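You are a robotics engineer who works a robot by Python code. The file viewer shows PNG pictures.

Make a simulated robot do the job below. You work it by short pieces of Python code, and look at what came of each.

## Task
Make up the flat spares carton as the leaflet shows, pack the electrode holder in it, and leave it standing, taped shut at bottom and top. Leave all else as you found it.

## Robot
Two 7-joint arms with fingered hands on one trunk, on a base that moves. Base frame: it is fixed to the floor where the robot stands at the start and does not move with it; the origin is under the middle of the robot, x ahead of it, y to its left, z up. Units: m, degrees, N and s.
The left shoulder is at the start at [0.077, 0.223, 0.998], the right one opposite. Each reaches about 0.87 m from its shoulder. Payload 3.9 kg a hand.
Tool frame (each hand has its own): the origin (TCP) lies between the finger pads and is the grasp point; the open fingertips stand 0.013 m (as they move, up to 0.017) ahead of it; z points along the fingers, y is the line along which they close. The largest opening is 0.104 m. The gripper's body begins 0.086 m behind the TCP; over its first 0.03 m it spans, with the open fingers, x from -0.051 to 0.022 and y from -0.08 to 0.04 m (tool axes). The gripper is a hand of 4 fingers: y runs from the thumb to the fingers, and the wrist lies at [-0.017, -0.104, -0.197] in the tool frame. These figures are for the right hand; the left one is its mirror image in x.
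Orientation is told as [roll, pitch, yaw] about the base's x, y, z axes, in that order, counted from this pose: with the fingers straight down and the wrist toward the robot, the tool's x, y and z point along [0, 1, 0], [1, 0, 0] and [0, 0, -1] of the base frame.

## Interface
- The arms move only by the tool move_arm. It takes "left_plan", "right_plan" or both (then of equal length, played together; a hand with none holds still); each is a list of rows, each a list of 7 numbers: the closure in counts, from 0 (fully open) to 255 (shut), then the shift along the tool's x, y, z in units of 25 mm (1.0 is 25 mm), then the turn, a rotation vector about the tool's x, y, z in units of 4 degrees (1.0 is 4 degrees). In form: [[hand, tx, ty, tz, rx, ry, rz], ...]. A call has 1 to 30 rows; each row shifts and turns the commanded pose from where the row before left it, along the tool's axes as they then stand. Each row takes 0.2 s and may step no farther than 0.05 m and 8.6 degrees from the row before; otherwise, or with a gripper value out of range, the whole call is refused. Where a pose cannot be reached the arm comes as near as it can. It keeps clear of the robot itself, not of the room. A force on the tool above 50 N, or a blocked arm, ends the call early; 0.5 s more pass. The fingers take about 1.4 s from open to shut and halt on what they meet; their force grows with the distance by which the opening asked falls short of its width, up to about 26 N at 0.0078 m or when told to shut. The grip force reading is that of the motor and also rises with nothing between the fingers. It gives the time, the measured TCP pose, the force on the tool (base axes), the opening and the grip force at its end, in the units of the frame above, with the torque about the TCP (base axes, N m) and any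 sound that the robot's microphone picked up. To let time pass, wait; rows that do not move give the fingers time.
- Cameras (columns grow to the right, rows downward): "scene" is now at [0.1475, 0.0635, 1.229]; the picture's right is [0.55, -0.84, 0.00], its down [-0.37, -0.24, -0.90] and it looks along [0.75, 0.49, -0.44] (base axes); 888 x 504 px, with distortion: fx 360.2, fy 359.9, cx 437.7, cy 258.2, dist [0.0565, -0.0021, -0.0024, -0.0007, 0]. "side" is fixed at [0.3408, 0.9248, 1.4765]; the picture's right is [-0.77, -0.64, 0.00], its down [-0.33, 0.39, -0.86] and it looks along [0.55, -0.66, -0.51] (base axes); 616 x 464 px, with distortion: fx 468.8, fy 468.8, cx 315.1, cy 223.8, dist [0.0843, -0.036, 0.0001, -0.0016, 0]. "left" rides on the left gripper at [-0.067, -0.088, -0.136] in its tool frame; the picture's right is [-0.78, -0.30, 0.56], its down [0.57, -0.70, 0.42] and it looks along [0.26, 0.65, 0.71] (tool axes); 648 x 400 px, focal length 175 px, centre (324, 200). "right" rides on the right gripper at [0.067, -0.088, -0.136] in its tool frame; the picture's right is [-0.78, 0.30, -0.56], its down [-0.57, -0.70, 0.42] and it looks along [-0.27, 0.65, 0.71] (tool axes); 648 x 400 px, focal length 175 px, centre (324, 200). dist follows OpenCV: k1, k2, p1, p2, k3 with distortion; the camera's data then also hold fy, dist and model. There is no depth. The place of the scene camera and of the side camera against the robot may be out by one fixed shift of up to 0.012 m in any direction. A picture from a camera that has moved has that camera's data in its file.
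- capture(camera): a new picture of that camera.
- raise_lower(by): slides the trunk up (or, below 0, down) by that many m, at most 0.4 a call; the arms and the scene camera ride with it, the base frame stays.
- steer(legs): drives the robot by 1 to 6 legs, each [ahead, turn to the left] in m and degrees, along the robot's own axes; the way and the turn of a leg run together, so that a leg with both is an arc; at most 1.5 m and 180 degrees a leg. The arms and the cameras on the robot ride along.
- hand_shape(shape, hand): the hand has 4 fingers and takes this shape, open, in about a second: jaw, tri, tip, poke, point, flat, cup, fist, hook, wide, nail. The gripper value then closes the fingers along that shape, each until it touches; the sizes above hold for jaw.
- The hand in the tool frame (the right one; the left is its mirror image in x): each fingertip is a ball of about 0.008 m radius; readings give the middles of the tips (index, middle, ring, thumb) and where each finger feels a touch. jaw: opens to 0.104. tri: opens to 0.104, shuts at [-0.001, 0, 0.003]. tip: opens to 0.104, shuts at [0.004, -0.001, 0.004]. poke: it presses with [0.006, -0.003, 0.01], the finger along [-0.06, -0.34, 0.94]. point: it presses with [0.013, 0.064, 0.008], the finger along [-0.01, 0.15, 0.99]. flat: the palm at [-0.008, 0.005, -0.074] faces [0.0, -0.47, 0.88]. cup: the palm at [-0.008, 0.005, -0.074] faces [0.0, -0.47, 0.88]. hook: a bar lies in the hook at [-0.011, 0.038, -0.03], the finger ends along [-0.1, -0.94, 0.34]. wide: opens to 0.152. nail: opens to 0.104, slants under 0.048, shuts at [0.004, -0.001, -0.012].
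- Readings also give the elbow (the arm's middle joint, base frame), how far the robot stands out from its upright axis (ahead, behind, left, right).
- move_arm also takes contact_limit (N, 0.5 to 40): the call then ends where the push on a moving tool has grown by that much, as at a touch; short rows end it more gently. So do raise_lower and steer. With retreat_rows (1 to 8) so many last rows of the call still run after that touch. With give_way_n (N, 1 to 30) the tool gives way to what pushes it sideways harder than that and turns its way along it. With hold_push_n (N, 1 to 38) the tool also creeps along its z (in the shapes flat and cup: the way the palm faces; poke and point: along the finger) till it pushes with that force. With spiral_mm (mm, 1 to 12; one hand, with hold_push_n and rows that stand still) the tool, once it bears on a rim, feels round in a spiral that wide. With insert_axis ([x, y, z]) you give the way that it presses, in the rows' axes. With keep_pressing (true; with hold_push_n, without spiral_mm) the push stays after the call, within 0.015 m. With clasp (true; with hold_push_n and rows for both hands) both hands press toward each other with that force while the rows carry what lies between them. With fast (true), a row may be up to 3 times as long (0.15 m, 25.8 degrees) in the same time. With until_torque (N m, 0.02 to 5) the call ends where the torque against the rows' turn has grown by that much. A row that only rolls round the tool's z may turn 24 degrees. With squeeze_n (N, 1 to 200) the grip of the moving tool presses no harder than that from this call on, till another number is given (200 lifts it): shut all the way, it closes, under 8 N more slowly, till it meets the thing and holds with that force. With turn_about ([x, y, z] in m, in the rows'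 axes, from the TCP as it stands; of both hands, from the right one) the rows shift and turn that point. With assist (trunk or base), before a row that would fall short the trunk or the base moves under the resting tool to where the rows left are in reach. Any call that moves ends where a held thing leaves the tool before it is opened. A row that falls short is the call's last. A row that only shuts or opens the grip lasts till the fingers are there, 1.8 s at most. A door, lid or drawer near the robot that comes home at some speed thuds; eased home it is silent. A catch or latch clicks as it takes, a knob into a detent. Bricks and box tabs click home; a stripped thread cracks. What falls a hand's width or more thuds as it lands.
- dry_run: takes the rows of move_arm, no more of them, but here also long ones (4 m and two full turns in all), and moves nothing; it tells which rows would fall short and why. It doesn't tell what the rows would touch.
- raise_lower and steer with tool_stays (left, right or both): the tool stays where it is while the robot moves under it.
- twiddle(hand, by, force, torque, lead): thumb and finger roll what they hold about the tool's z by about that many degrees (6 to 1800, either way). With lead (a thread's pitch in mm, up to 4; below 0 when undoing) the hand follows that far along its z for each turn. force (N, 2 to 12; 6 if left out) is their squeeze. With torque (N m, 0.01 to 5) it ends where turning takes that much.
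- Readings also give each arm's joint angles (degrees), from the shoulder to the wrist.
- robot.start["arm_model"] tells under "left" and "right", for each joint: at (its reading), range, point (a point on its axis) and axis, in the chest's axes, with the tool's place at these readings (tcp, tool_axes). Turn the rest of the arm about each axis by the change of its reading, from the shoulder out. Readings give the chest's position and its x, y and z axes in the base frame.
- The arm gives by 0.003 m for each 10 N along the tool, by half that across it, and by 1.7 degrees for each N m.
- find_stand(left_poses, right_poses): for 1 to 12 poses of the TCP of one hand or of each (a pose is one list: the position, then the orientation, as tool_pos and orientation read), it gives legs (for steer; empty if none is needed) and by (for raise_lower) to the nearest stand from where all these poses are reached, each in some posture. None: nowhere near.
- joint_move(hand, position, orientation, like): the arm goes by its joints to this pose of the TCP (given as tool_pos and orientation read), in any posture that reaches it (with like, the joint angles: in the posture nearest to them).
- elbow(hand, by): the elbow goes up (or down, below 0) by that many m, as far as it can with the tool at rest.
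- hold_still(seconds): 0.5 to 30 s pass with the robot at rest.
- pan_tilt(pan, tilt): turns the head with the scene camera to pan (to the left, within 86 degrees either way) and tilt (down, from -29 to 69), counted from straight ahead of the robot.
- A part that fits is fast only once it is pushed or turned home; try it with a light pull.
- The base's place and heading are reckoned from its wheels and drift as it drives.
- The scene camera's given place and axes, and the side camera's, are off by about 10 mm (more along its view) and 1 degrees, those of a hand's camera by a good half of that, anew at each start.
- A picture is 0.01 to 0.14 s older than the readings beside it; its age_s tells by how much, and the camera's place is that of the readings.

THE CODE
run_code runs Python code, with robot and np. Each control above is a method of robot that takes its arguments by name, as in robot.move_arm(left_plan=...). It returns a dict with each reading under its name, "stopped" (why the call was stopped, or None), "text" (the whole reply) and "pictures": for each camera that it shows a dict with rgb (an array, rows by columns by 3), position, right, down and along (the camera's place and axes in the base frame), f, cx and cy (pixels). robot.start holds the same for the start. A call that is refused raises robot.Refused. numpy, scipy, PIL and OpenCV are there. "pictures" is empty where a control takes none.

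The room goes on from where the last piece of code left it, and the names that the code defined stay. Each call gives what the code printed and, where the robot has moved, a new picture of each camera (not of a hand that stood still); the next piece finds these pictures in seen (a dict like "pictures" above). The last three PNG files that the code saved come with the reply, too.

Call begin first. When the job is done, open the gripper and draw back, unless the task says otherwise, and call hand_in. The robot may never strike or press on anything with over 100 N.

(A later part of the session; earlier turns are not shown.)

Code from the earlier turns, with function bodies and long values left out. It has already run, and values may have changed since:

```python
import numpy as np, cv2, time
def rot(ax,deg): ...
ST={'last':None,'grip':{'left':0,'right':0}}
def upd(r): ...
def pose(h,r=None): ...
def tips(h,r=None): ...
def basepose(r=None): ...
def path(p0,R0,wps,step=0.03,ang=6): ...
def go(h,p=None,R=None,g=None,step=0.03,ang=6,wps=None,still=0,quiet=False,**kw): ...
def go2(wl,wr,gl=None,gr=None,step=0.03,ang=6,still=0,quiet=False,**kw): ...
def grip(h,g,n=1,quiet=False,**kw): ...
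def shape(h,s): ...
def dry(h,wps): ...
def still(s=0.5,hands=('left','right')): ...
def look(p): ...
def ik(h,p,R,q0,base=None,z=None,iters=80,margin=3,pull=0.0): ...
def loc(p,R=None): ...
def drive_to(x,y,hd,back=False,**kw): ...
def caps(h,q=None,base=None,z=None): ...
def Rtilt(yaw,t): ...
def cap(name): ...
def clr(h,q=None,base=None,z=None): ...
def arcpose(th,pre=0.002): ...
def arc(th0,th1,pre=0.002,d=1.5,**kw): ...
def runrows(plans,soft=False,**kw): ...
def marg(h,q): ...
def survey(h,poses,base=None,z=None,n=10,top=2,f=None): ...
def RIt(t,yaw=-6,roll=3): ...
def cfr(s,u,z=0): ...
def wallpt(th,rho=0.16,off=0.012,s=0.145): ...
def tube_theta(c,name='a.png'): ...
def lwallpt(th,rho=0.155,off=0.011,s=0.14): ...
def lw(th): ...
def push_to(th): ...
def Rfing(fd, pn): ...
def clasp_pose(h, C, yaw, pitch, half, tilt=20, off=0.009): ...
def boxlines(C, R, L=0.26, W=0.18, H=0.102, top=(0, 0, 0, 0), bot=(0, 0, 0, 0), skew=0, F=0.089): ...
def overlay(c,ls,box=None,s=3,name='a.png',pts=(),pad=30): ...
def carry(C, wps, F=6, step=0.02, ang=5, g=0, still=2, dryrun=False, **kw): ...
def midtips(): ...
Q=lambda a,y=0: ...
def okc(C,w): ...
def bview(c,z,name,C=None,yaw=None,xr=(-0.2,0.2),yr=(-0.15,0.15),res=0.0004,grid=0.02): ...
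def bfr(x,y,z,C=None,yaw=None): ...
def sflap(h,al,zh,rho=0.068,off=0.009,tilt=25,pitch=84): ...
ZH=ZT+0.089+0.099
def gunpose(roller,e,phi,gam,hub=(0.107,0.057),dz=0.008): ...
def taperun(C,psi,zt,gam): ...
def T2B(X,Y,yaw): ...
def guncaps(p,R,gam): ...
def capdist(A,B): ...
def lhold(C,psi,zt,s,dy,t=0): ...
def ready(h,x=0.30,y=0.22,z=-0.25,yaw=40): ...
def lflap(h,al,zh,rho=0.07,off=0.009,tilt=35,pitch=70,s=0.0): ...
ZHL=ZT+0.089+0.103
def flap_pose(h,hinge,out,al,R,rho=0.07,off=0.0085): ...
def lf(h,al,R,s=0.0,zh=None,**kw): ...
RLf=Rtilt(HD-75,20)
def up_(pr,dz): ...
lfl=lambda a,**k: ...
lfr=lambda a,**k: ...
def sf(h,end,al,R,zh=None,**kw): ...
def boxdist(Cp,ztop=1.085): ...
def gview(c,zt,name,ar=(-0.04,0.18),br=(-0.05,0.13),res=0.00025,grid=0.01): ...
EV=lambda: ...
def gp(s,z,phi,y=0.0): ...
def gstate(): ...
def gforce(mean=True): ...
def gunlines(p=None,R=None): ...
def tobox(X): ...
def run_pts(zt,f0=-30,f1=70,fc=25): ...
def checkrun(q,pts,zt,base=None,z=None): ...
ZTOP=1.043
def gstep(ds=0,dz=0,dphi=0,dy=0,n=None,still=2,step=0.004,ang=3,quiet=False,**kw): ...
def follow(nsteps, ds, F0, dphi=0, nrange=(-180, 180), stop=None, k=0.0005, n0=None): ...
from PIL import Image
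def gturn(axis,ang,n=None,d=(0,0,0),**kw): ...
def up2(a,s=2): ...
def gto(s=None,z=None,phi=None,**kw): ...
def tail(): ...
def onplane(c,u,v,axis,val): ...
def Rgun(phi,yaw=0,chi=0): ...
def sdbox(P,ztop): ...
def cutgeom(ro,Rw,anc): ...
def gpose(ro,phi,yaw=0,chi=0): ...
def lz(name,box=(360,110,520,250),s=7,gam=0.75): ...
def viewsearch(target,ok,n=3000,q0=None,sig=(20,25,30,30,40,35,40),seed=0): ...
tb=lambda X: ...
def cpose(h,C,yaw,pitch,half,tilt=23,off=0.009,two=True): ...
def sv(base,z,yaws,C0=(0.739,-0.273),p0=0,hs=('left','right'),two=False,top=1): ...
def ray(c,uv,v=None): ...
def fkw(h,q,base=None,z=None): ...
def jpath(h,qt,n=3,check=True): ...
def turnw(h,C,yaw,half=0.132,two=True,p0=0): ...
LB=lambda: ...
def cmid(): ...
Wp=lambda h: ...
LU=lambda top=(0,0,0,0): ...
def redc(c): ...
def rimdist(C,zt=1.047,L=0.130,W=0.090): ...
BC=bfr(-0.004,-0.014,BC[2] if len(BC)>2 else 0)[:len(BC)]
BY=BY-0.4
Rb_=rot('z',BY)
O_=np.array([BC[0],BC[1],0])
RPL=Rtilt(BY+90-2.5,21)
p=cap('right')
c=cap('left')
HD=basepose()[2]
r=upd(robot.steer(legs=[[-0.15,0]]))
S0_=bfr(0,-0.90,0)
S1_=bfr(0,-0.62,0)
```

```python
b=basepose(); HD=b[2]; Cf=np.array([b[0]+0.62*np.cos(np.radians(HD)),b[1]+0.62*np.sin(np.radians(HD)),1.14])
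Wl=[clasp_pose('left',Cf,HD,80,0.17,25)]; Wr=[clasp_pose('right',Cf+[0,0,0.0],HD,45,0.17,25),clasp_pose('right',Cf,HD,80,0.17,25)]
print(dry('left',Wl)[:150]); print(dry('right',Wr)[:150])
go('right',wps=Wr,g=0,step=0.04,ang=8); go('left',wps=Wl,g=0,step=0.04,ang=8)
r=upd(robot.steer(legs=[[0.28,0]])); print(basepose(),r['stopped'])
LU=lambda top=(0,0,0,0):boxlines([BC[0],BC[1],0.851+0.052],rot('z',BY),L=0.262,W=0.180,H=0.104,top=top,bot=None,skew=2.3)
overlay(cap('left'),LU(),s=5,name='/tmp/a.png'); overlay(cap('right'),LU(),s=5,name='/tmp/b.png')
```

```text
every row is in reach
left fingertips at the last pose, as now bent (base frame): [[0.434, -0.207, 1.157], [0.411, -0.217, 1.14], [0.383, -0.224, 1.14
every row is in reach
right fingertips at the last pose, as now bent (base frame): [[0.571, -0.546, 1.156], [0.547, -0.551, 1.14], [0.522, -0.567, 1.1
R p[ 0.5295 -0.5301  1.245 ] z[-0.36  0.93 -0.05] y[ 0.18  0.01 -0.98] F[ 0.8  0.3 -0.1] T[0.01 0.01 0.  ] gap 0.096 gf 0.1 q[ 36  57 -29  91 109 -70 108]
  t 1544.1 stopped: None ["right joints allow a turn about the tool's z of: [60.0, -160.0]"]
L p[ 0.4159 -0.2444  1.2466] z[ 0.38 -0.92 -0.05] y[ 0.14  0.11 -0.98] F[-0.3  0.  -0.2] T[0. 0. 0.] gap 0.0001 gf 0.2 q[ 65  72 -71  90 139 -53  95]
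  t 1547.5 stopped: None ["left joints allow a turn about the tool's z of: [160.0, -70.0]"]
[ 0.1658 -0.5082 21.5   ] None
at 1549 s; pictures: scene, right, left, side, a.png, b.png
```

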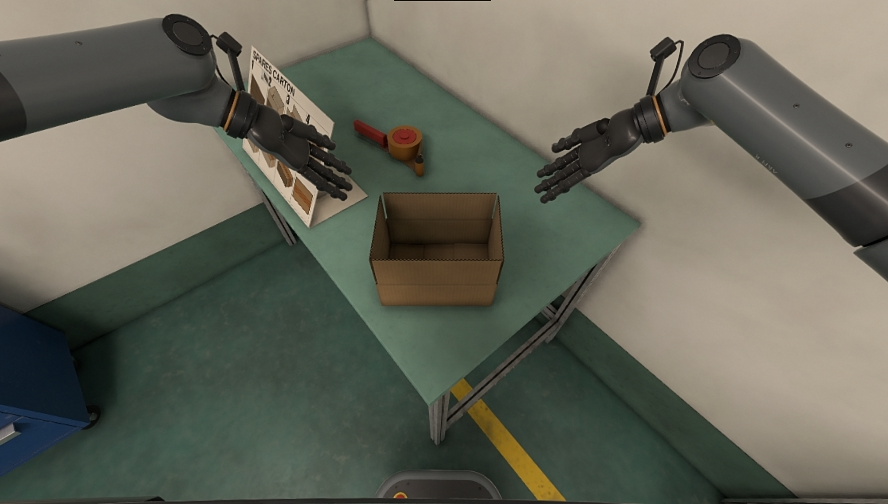

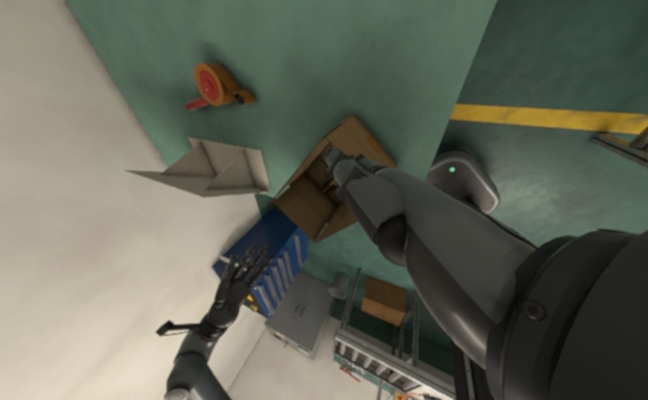

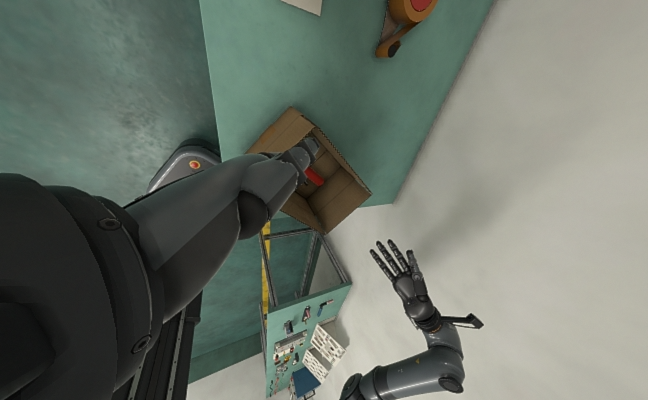

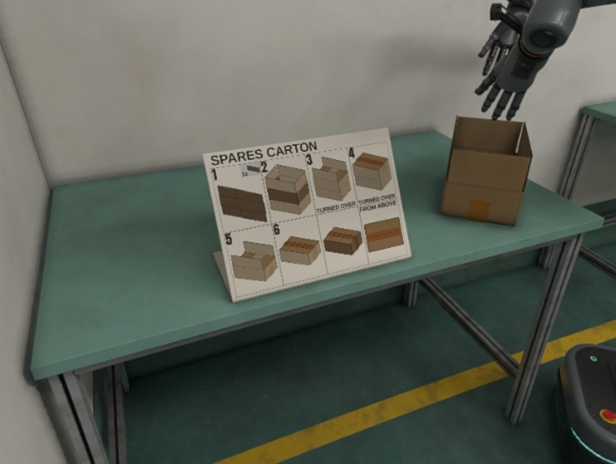

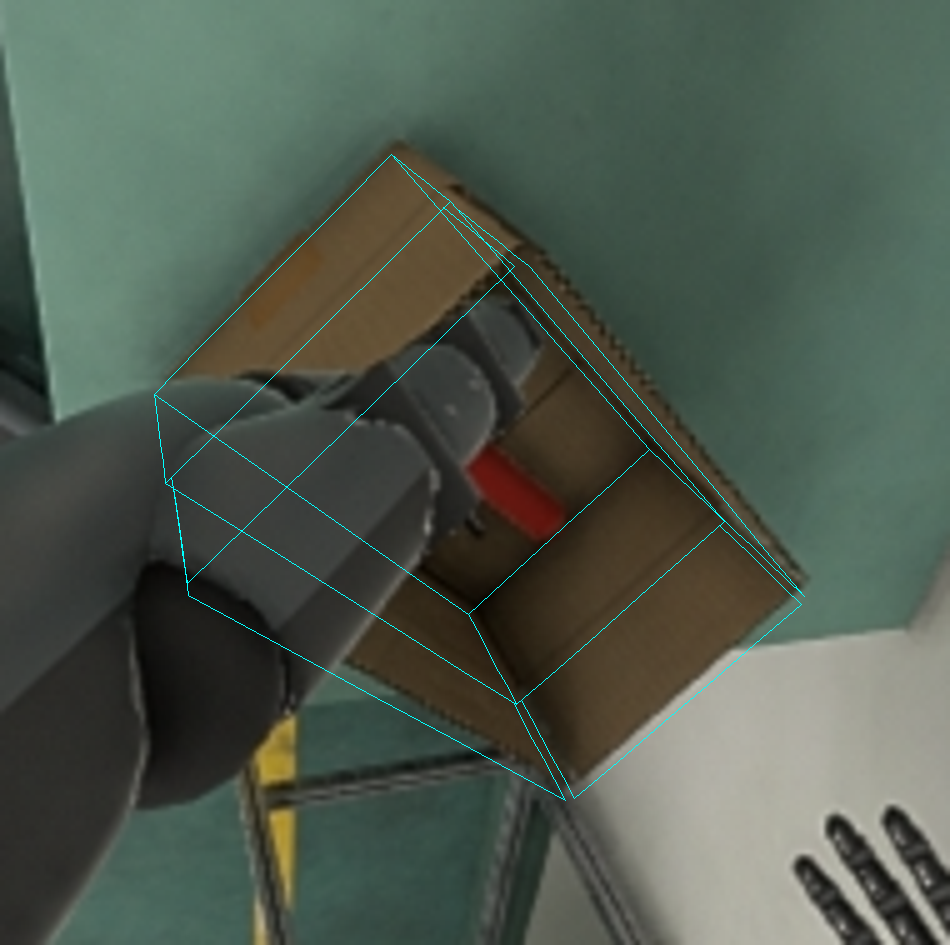

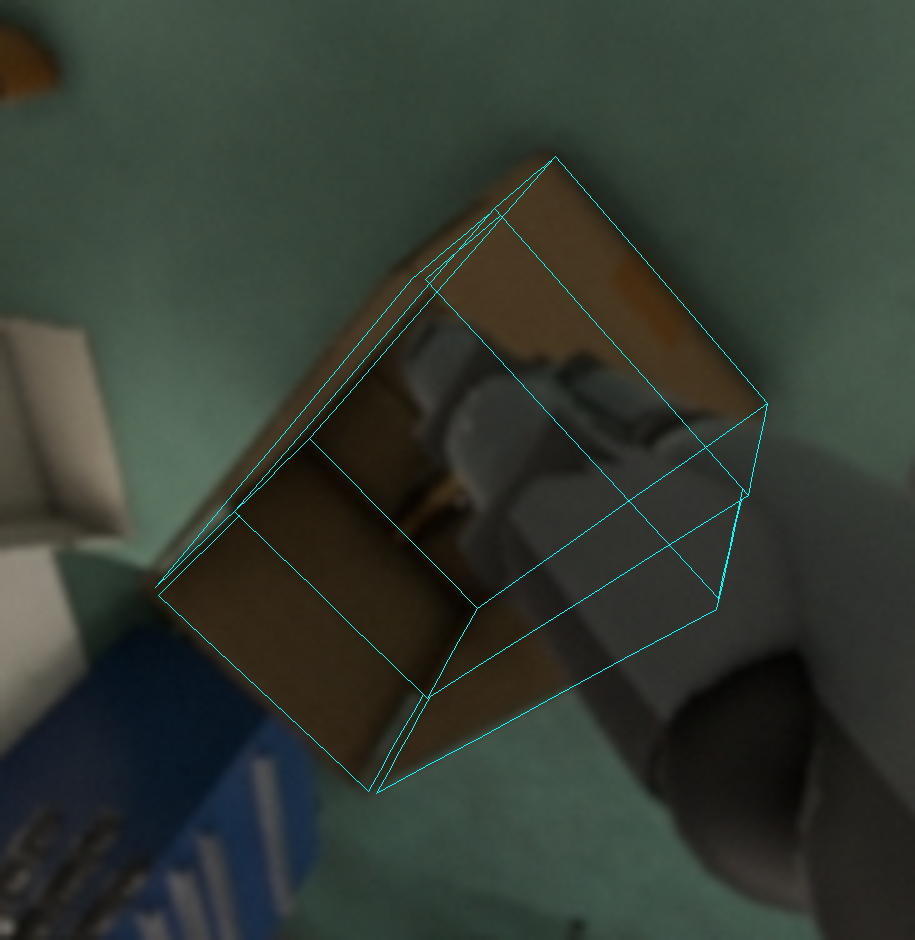

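```python
def setbox(ds,dy,dyaw=0):
    global BC,BY,Rb_,O_
    BC=bfr(ds,dy,0.9); BY=BY+dyaw; Rb_=rot('z',BY); O_=np.array([BC[0],BC[1],0]); print(BC,BY)
setbox(-0.004,0.010); ZH=0.953; ZHL=0.957
print(ST['last']['left_fingertips'],ST['last']['left_shape'])
def sfl(h,al,rho=0.068,off=0.009,tilt=25,pitch=84,y=-0.006):
    p_,R_=sflap(h,al,ZH,rho,off,tilt,pitch); return p_+Rb_@np.array([0,y-0.004,0]),R_
upd(robot.raise_lower(by=-0.085))
for h in ('left','right'): print(dry(h,[sfl(h,0,off=0.03)]+[sfl(h,a) for a in (0,30,60,90,115,133)])[:60])
go2([up_(sfl('left',0,off=0.035),0.04),sfl('left',0,off=0.02)],[up_(sfl('right',0,off=0.035),0.04),sfl('right',0,off=0.02)],gl=0,gr=0,step=0.015,still=1,quiet=True)
print([tobox(t) for t in tips('left')],[tobox(t) for t in tips('right')])
def fb(): 
    r=ST['last']; return [(Rb_.T@np.array(r.get(h+'_mean force',r[h+'_wrist_force']))).round(1) for h in ('left','right')]
for A in ((0,8,16,24),(32,40,48,56),(64,72,80,90)):
    r=go2([sfl('left',a) for a in A],[sfl('right',a) for a in A],gl=0,gr=0,step=0.006,still=2,quiet=True,contact_limit=12); print(A[-1],fb(),ST['last']['stopped'])
    if ST['last']['stopped']: break
```

```text
[ 0.7313 -0.2674  0.9   ] -68.2
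[[-0.0164, 0.0929, -0.0209], [0.0107, 0.1051, -0.0188], [0.0396, 0.0977, -0.0236], [-0.0413, 0.0553, -0.0471]] flat
every row is in reach
left fingertips at the last pose, as n
every row is in reach
right fingertips at the last pose, as 
[array([-0.153,  0.022,  1.035]), array([-0.152, -0.004,  1.02 ]), array([-0.156, -0.034,  1.025]), array([-0.177,  0.042,  1.076])] [array([0.156, 0.021, 1.035]), array([ 0.151, -0.005,  1.021]), array([ 0.158, -0.034,  1.025]), array([0.176, 0.041, 1.077])]
24 [array([-2.4,  0.2,  1.7]), array([ 4.5, -0.4,  0.1])] None
56 [array([-2.8, -0.2,  3.2]), array([2.5, 0.1, 2.4])] None
90 [array([-0.6, -0.2,  2.8]), array([ 0.3, -0.3,  2.6])] None
at 1561 s; pictures: scene, right, left, side
```

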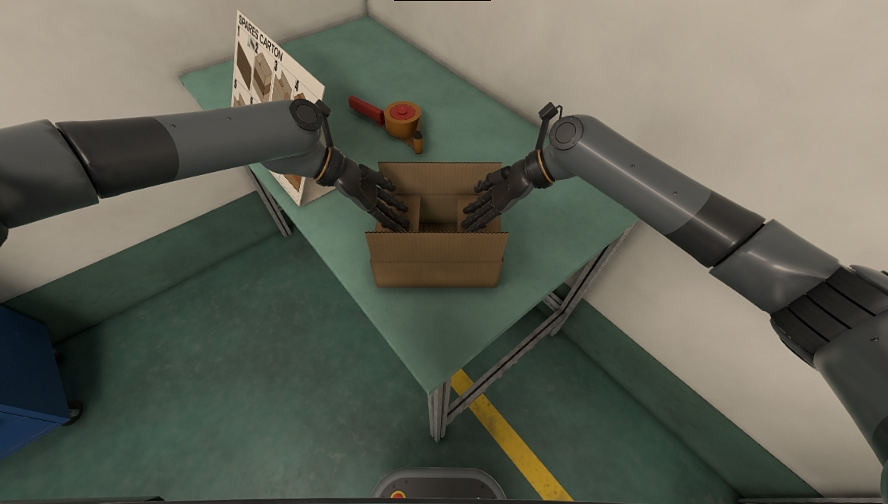

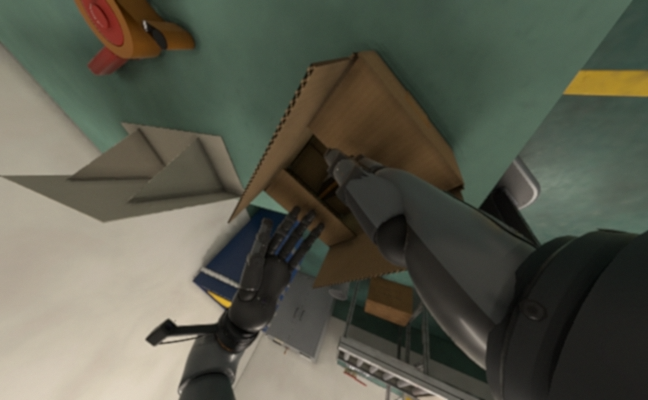

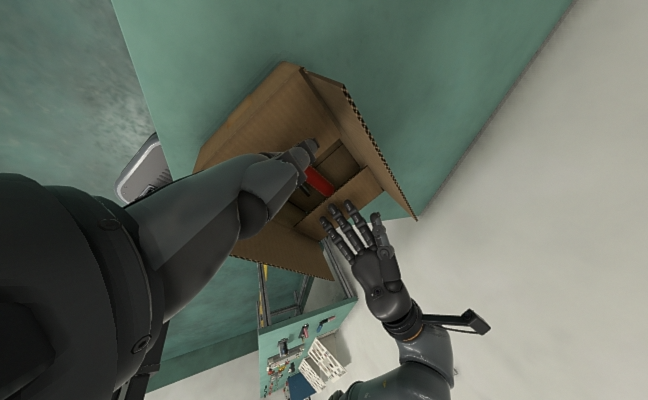

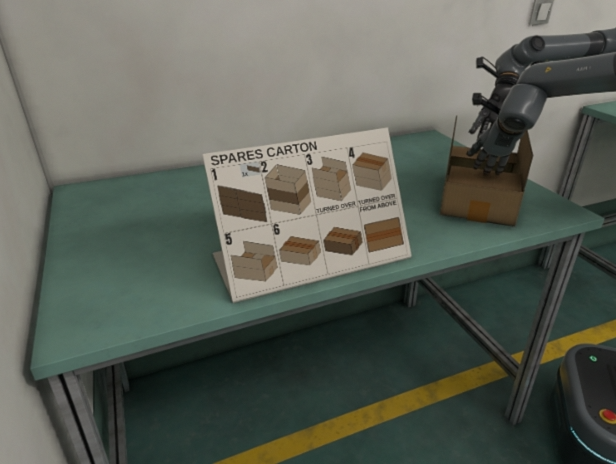

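```python
for A in ((98,106,114),(120,124),(128,),(131,),(134,)):
    r=go2([sfl('left',a) for a in A],[sfl('right',a) for a in A],gl=0,gr=0,step=0.004,still=3,quiet=True,contact_limit=5); F_=fb(); print(A[-1],F_,ST['last']['stopped'],tobox(tips('left')[1]),tobox(tips('right')[1]))
    if ST['last']['stopped'] or max(np.linalg.norm(F_[0]),np.linalg.norm(F_[1]))>8: break
```

```text
114 [array([0.4, 0.1, 3.6]), array([-0.3,  0.5,  2.5])] None [-0.066 -0.006  0.935] [ 0.065 -0.005  0.933]
124 [array([1.5, 0.6, 3.4]), array([-2.1, -0.8,  1.8])] None [-0.07  -0.006  0.925] [ 0.073 -0.006  0.923]
128 [array([ 1.7, -0. ,  3.4]), array([-0.2,  0.1,  2.3])] None [-0.07  -0.007  0.918] [ 0.073 -0.007  0.919]
131 [array([ 6. , -0.6,  4.9]), array([-1.5,  0.8,  2.5])] stopped in row 4 (left hand): the force on the tool changed by as much as was asked; the commanded pose now lies on the row's line, as far along as the tool got [-0.072 -0.005  0.919] [ 0.073 -0.008  0.919]
at 1570 s; pictures: scene, right, left, side
```

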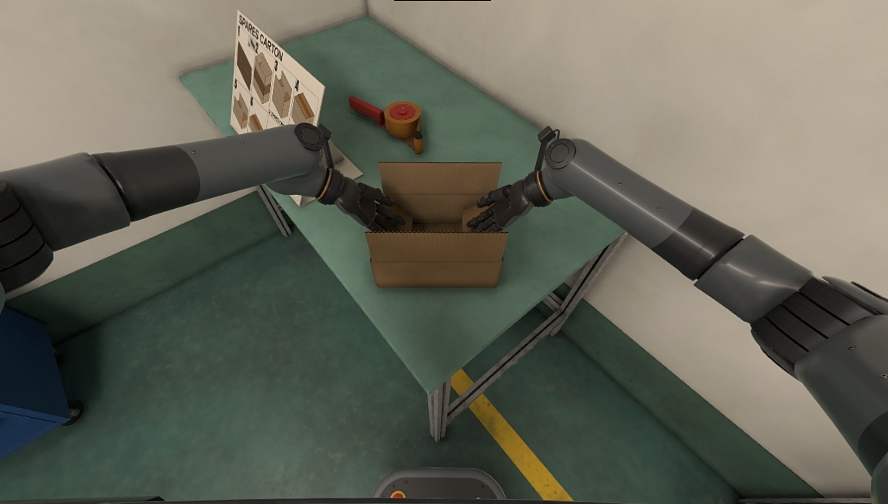

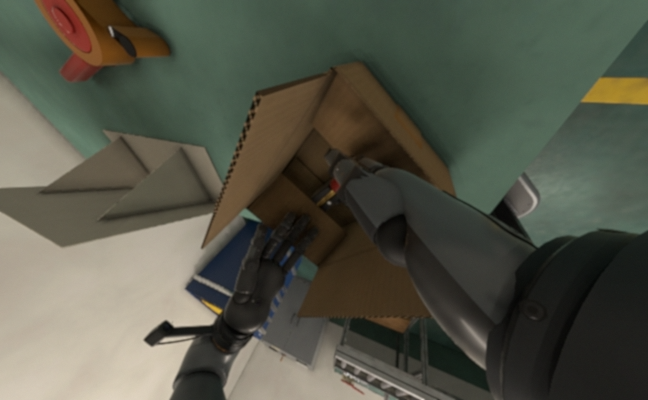

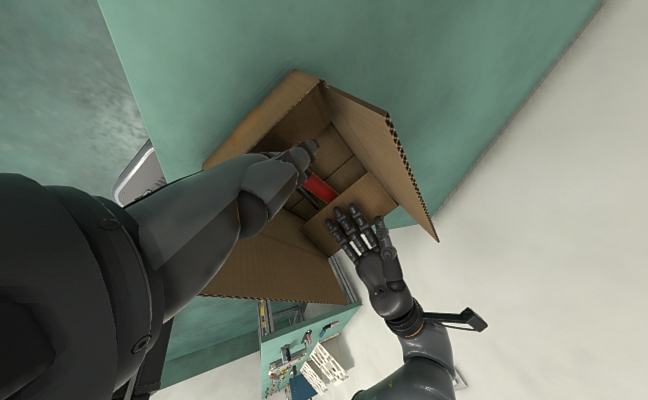

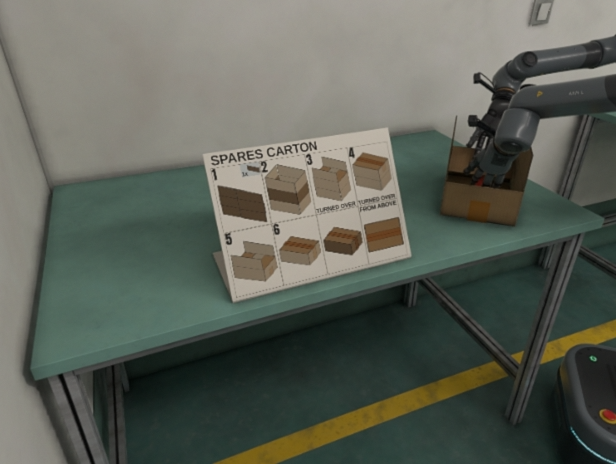

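```python
go('left',*sfl('left',127),g=0,step=0.003,quiet=True)
for a in (132,135):
    go('right',*sfl('right',a),g=0,step=0.003,still=3,quiet=True,contact_limit=4); print(a,fb(),ST['last']['stopped'],tobox(tips('right')[1]))
    if ST['last']['stopped']: break
go2([sfl('left',a) for a in (115,100,85)]+[up_(sfl('left',80),0.06)],[sfl('right',a) for a in (115,100,85)]+[up_(sfl('right',80),0.06)],gl=0,gr=0,step=0.01,still=1,quiet=True)
go2([clasp_pose('left',bfr(0,0,1.06),BY+90,84,0.17,25)],[clasp_pose('right',bfr(0,0,1.06),BY+90,84,0.17,25)],gl=0,gr=0,step=0.02,still=3,quiet=True)
overlay(cap('left'),LU((90,90,0,0)),s=5,name='/tmp/a.png'); overlay(cap('right'),LU((90,90,0,0)),s=5,name='/tmp/b.png')
p=cap('side'); Image.fromarray(p['rgb'][100:240,420:560]).resize((980,980),Image.LANCZOS).save('/tmp/side_z.png')
```

```text
132 [array([ 3.5, -0.2,  1.5]), array([-2. , -1. ,  2.1])] None [ 0.08  -0.005  0.91 ]
135 [array([2.4, 0.1, 2.3]), array([-3.2,  1.1,  2.1])] None [ 0.08  -0.005  0.912]
at 1580 s; pictures: scene, right, left, side, a.png, b.png, side_z.png
```

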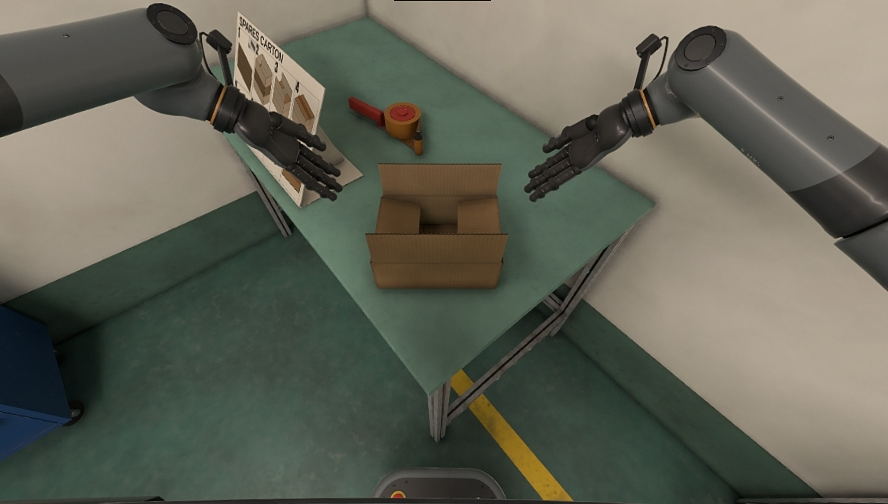

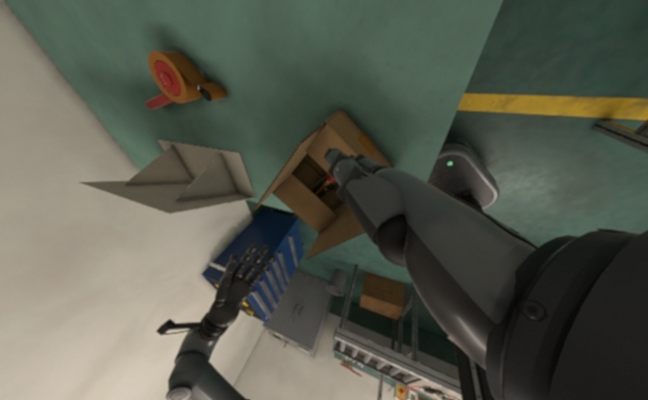

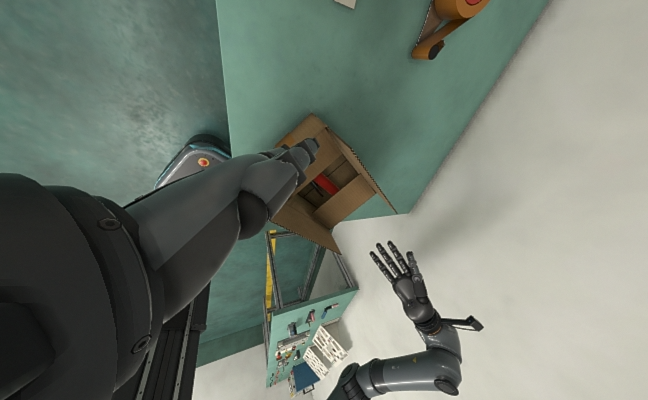

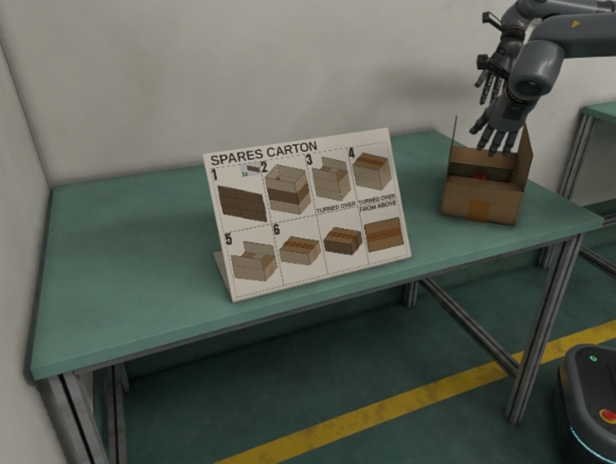

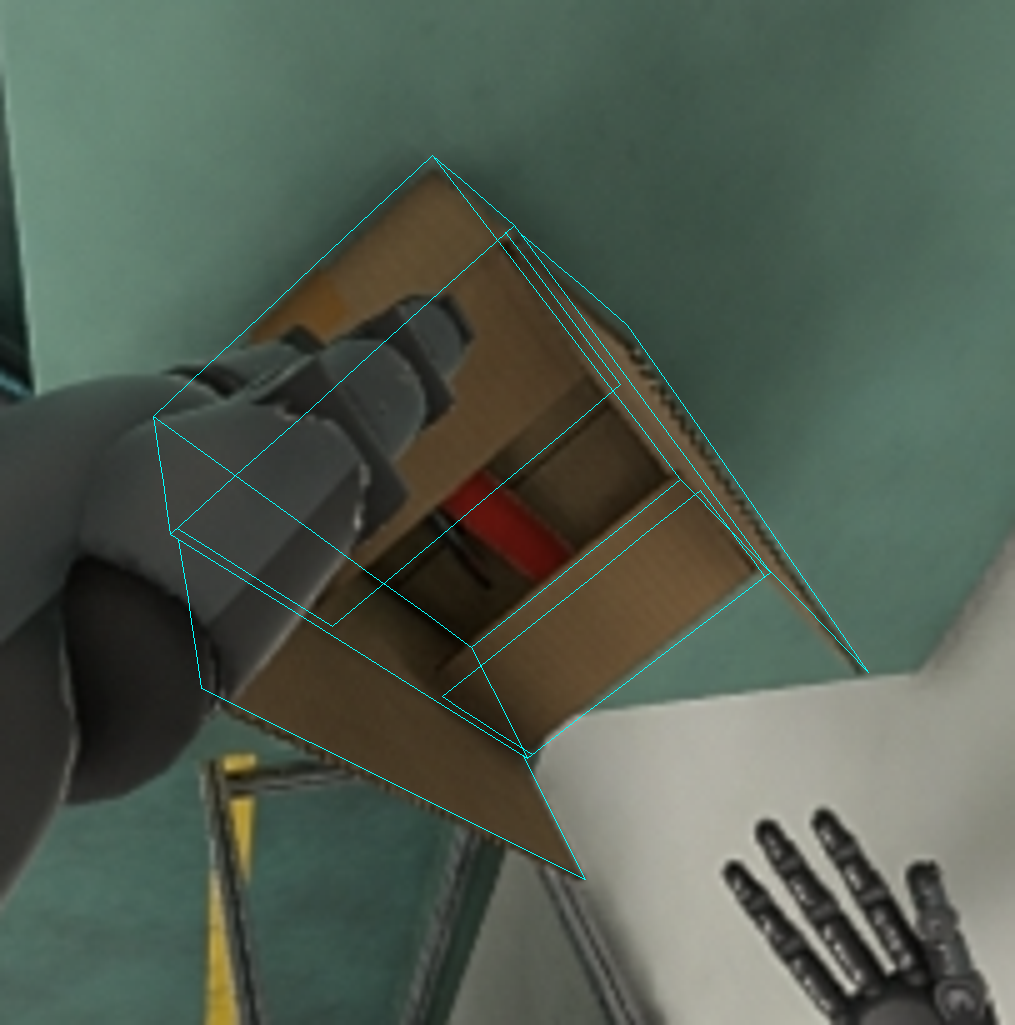

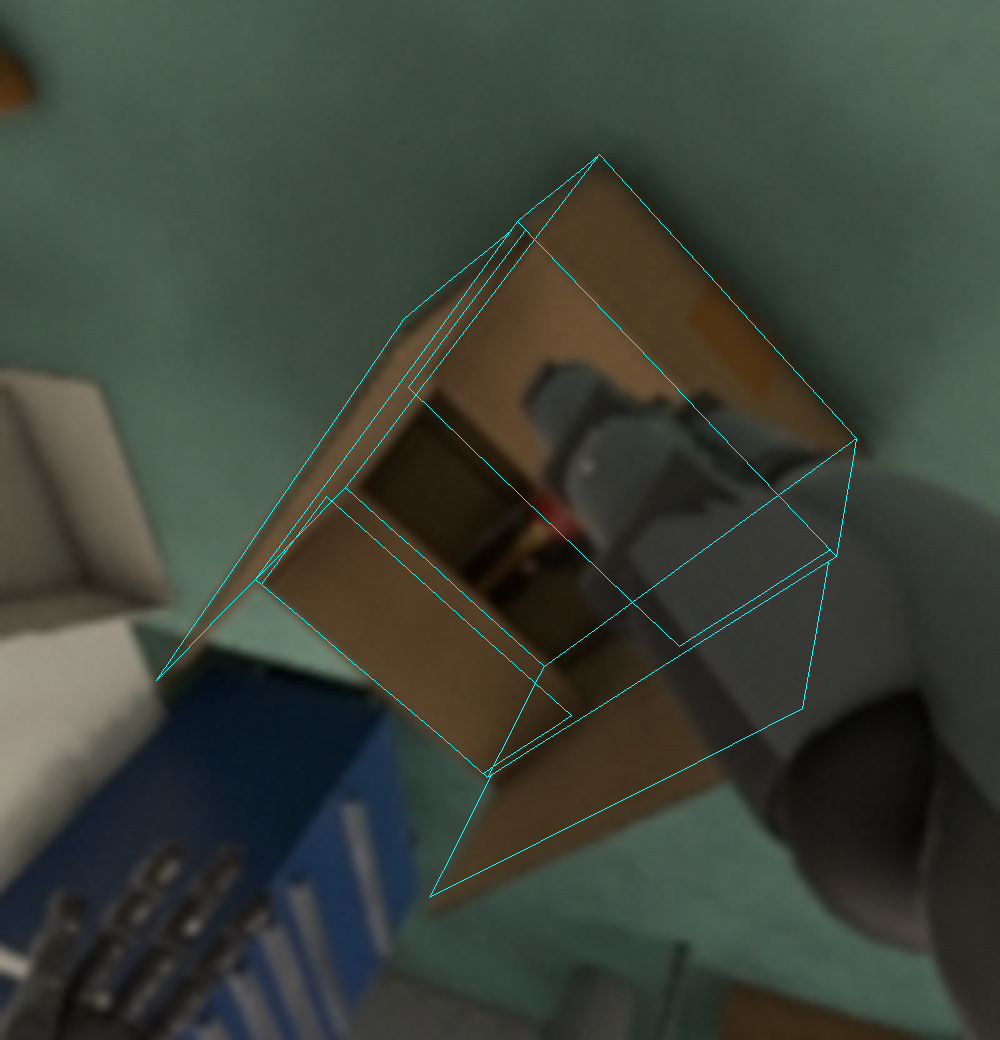

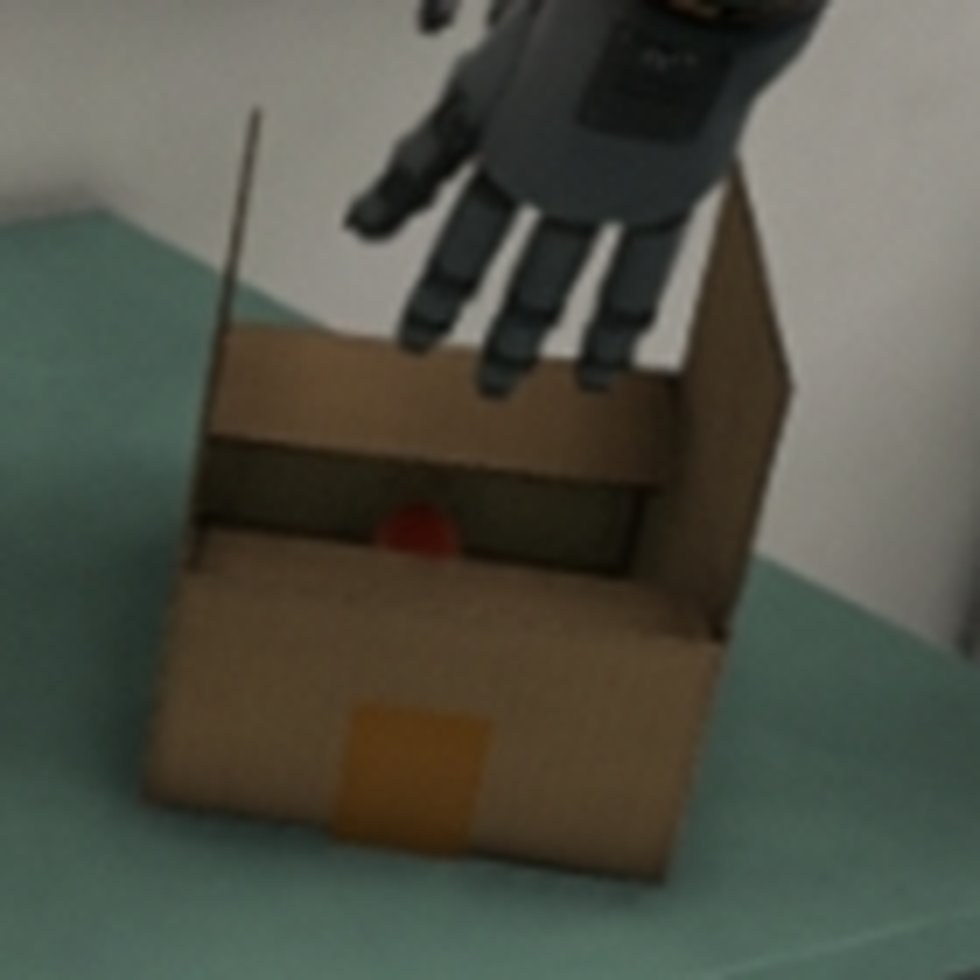

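```python
upd(robot.raise_lower(by=0.085))
r=upd(robot.steer(legs=[[-0.28,0]])); print(r['stopped'],pose('left')[0],tips('left')[1])
drive_to(*T2B(0.205,0.123,-7))
HD=basepose()[2]; print(RLf.round(2),Rtilt(HD-75,20).round(2)); print(np.round(ST['last']['left_joint angles']),np.round(ST['last']['right_joint angles']))
look(bfr(0,0,0.95))
Wl=[up_(lfl(0,off=0.04),0.12)]; Wr=[up_(lfr(0,off=0.04),0.12)]
for h,W,fl in (('left',Wl,lfl),('right',Wr,lfr)):
    print(dry(h,W)[:100])
    q=np.array(ST['last'][h+'_joint angles']); p0,R0_=pose(h)
    for p_,R_ in path(p0,R0_,W,step=0.08,ang=20):
        q,e,_=ik(h,p_,R_,q); print(tobox(p_),q.round(0),round(float(e),3),clr(h,q),boxdist(caps(h,q),1.047))
    for a in (0,45,90):
        q,e,_=ik(h,*fl(a),q,z=1.385); print(a,q.round(0),round(float(e),3),clr(h,q,z=1.385))
```

```text
None [ 0.4084 -0.2304  1.2528] [ 0.3996 -0.2079  1.1477]
[[0, 39.86438957150261], [0.7141256082391517, 0], [0, -96.6643895715026]] [  0.2312   0.0173 -35.6   ] None []
[[ 0.94 -0.31  0.11]
 [-0.33 -0.89  0.32]
 [ 0.   -0.34 -0.94]] [[ 0.94 -0.33  0.12]
 [-0.35 -0.88  0.32]
 [ 0.   -0.34 -0.94]]
[ 63.  71. -68.  86. 139. -59.  97.] [ 39.  56. -31.  91. 109. -72. 113.]
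every row is in reach
left fingertips at the last pose, as now bent (base frame): [[0.855, -0.216, 1
[-0.024  0.127  1.242] [ 64.  65. -65.  75. 136. -69.  78.] 0.0 ('palm', 0.154, 0.368, 'palm', 0.331) (0.171, 'palm')
[-0.029  0.137  1.233] [ 65.  58. -64.  64. 131. -78.  59.] 0.0 ('palm', 0.17, 0.363, 'palm', 0.33) (0.18, 'palm')
[-0.034  0.147  1.223] [ 68.  51. -63.  54. 125. -85.  41.] 0.0 ('palm', 0.189, 0.355, 'palm', 0.332) (0.188, 'palm')
[-0.04   0.158  1.213] [ 70.  46. -63.  46. 119. -89.  23.] 0.0 ('palm', 0.205, 0.34, 'palm', 0.337) (0.193, 'palm')
[-0.045  0.168  1.204] [ 72.  44. -64.  45. 114. -89.   6.] 0.0 ('palm', 0.215, 0.335, 'palm', 0.343) (0.195, 'palm')
[-0.05   0.178  1.194] [ 71.  46. -65.  50. 110. -87.  -8.] 0.0 ('palm', 0.22, 0.339, 'palm', 0.348) (0.192, 'palm')
[-0.055  0.189  1.184] [ 70.  49. -65.  59. 106. -83. -20.] 0.0 ('palm', 0.218, 0.353, 'palm', 0.351) (0.187, 'palm')
[-0.06   0.199  1.175] [ 68.  54. -66.  69. 101. -77. -32.] 0.0 ('palm', 0.209, 0.373, 'palm', 0.35) (0.18, 'palm')
[-0.066  0.209  1.165] [ 65.  59. -66.  79.  97. -71. -44.] 0.0 ('palm', 0.194, 0.397, 'palm', 0.346) (0.169, 'palm')
0 [ 62.  58. -68.  83.  93. -66. -39.] 0.0 ('cam', 0.112, 0.417, 'palm', 0.226)
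45 [ 61.  58. -71.  94.  88. -62. -28.] 0.0 ('hand', 0.147, 0.459, 'palm', 0.215)
90 [ 58.  54. -74.  94.  82. -57. -24.] 0.0 ('fore', 0.13, 0.478, 'palm', 0.164)
every row is in reach
right fingertips at the last pose, as now bent (base frame): [[0.588, -0.294, 
[ 0.128 -0.155  1.24 ] [ 41.  55. -31.  88. 107. -77.  94.] 0.0 ('palm', 0.574, 0.466, 'palm', 0.334) (0.184, 'palm')
[ 0.109 -0.167  1.228] [ 41.  54. -33.  89. 104. -81.  77.] 0.0 ('palm', 0.567, 0.485, 'palm', 0.333) (0.178, 'palm')
[ 0.09  -0.179  1.216] [ 42.  54. -34.  92. 101. -82.  62.] 0.0 ('palm', 0.553, 0.495, 'palm', 0.334) (0.173, 'palm')
[ 0.071 -0.191  1.204] [ 41.  55. -36.  98.  96. -83.  49.] 0.0 ('palm', 0.533, 0.503, 'palm', 0.338) (0.168, 'palm')
[ 0.052 -0.204  1.192] [ 40.  56. -37. 105.  90. -81.  36.] 0.0 ('palm', 0.509, 0.52, 'palm', 0.343) (0.167, 'palm')
[ 0.033 -0.216  1.18 ] [ 38.  59. -39. 114.  84. -79.  25.] 0.0 ('palm', 0.483, 0.546, 'palm', 0.346) (0.168, 'palm')
[ 0.014 -0.228  1.168] [ 35.  62. -42. 123.  76. -76.  14.] 0.0 ('palm', 0.46, 0.58, 'palm', 0.346) (0.169, 'palm')
[-0.005 -0.24   1.156] [ 31.  65. -45. 132.  66. -71.   4.] 0.0 ('palm', 0.444, 0.622, 'palm', 0.341) (0.169, 'palm')
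0 [ 33.  57. -52. 125.  59. -69.   4.] 0.0 ('palm', 0.404, 0.602, 'palm', 0.221)
45 [ 38.  47. -56. 115.  56. -70.   5.] 0.0 ('palm', 0.361, 0.568, 'palm', 0.206)
90 [ 39.  41. -60. 106.  52. -66.   4.] 0.0 ('palm', 0.341, 0.551, 'palm', 0.159)
at 1595 s; pictures: scene, right, left, side
```

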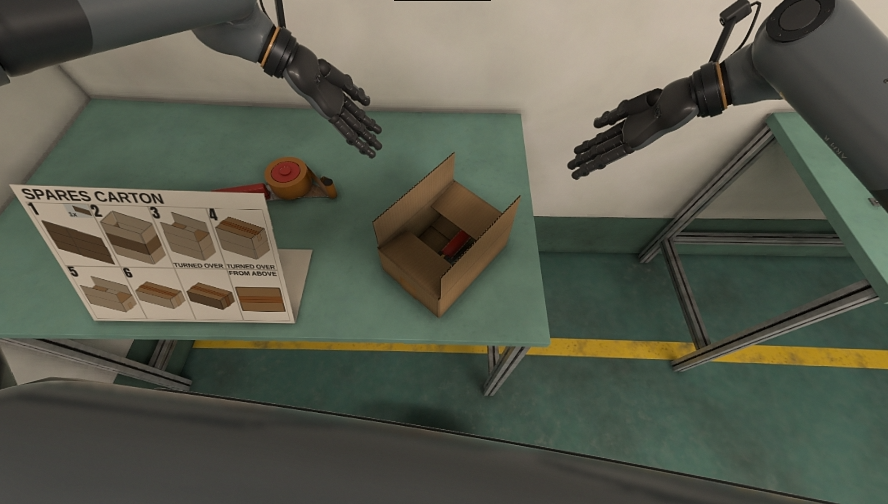

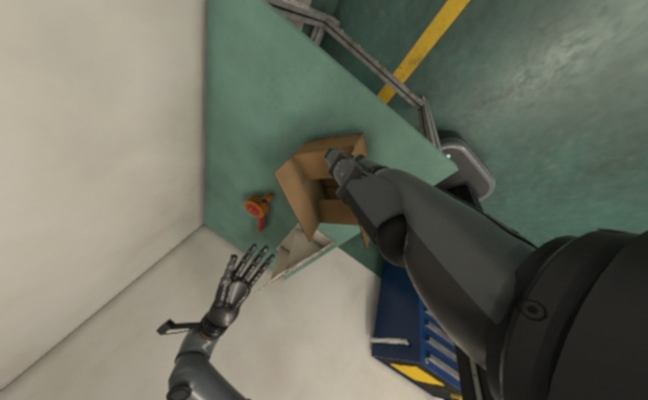

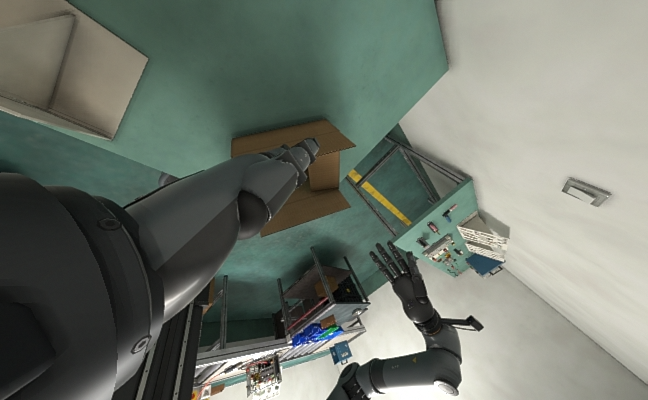

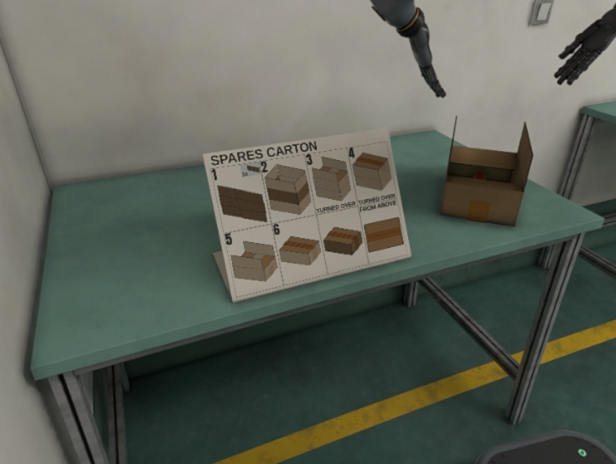

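```python
go2(Wl,Wr,gl=0,gr=0,step=0.03,ang=7,still=1,quiet=True)
upd(robot.raise_lower(by=-0.06))
still(0.5)
overlay(cap('left'),LU((101,101,0,0)),s=4,name='/tmp/a.png'); overlay(cap('right'),LU((101,101,0,0)),s=4,name='/tmp/b.png')
bview(cap('left'),1.044,'/tmp/c.png')
```

```text
L p[ 0.9002 -0.1299  1.1048] z[ 0.11  0.33 -0.94] y[-0.31 -0.89 -0.35] F[0.5 0.4 0.5] T[-0.02  0.01 -0.02] gap 0.096 gf 0.1 q[ 65  59 -67  80  97 -71 -44]
R p[ 0.5055 -0.35    1.0957] z[-0.23 -0.11 -0.97] y[ 0.87  0.42 -0.26] F[-0.1 -0.3  0. ] T[ 0.03  0.   -0.02] gap 0.096 gf 0.0 q[ 32  66 -46 133  66 -71   5]
  t 1602.4 stopped: None ['left_mean force: [0.18, -0.15, 0.28]', 'right_mean force: [0.06, -0.02, -0.2]']
at 1602 s; pictures: scene, right, left, side, a.png, b.png, c.png
```

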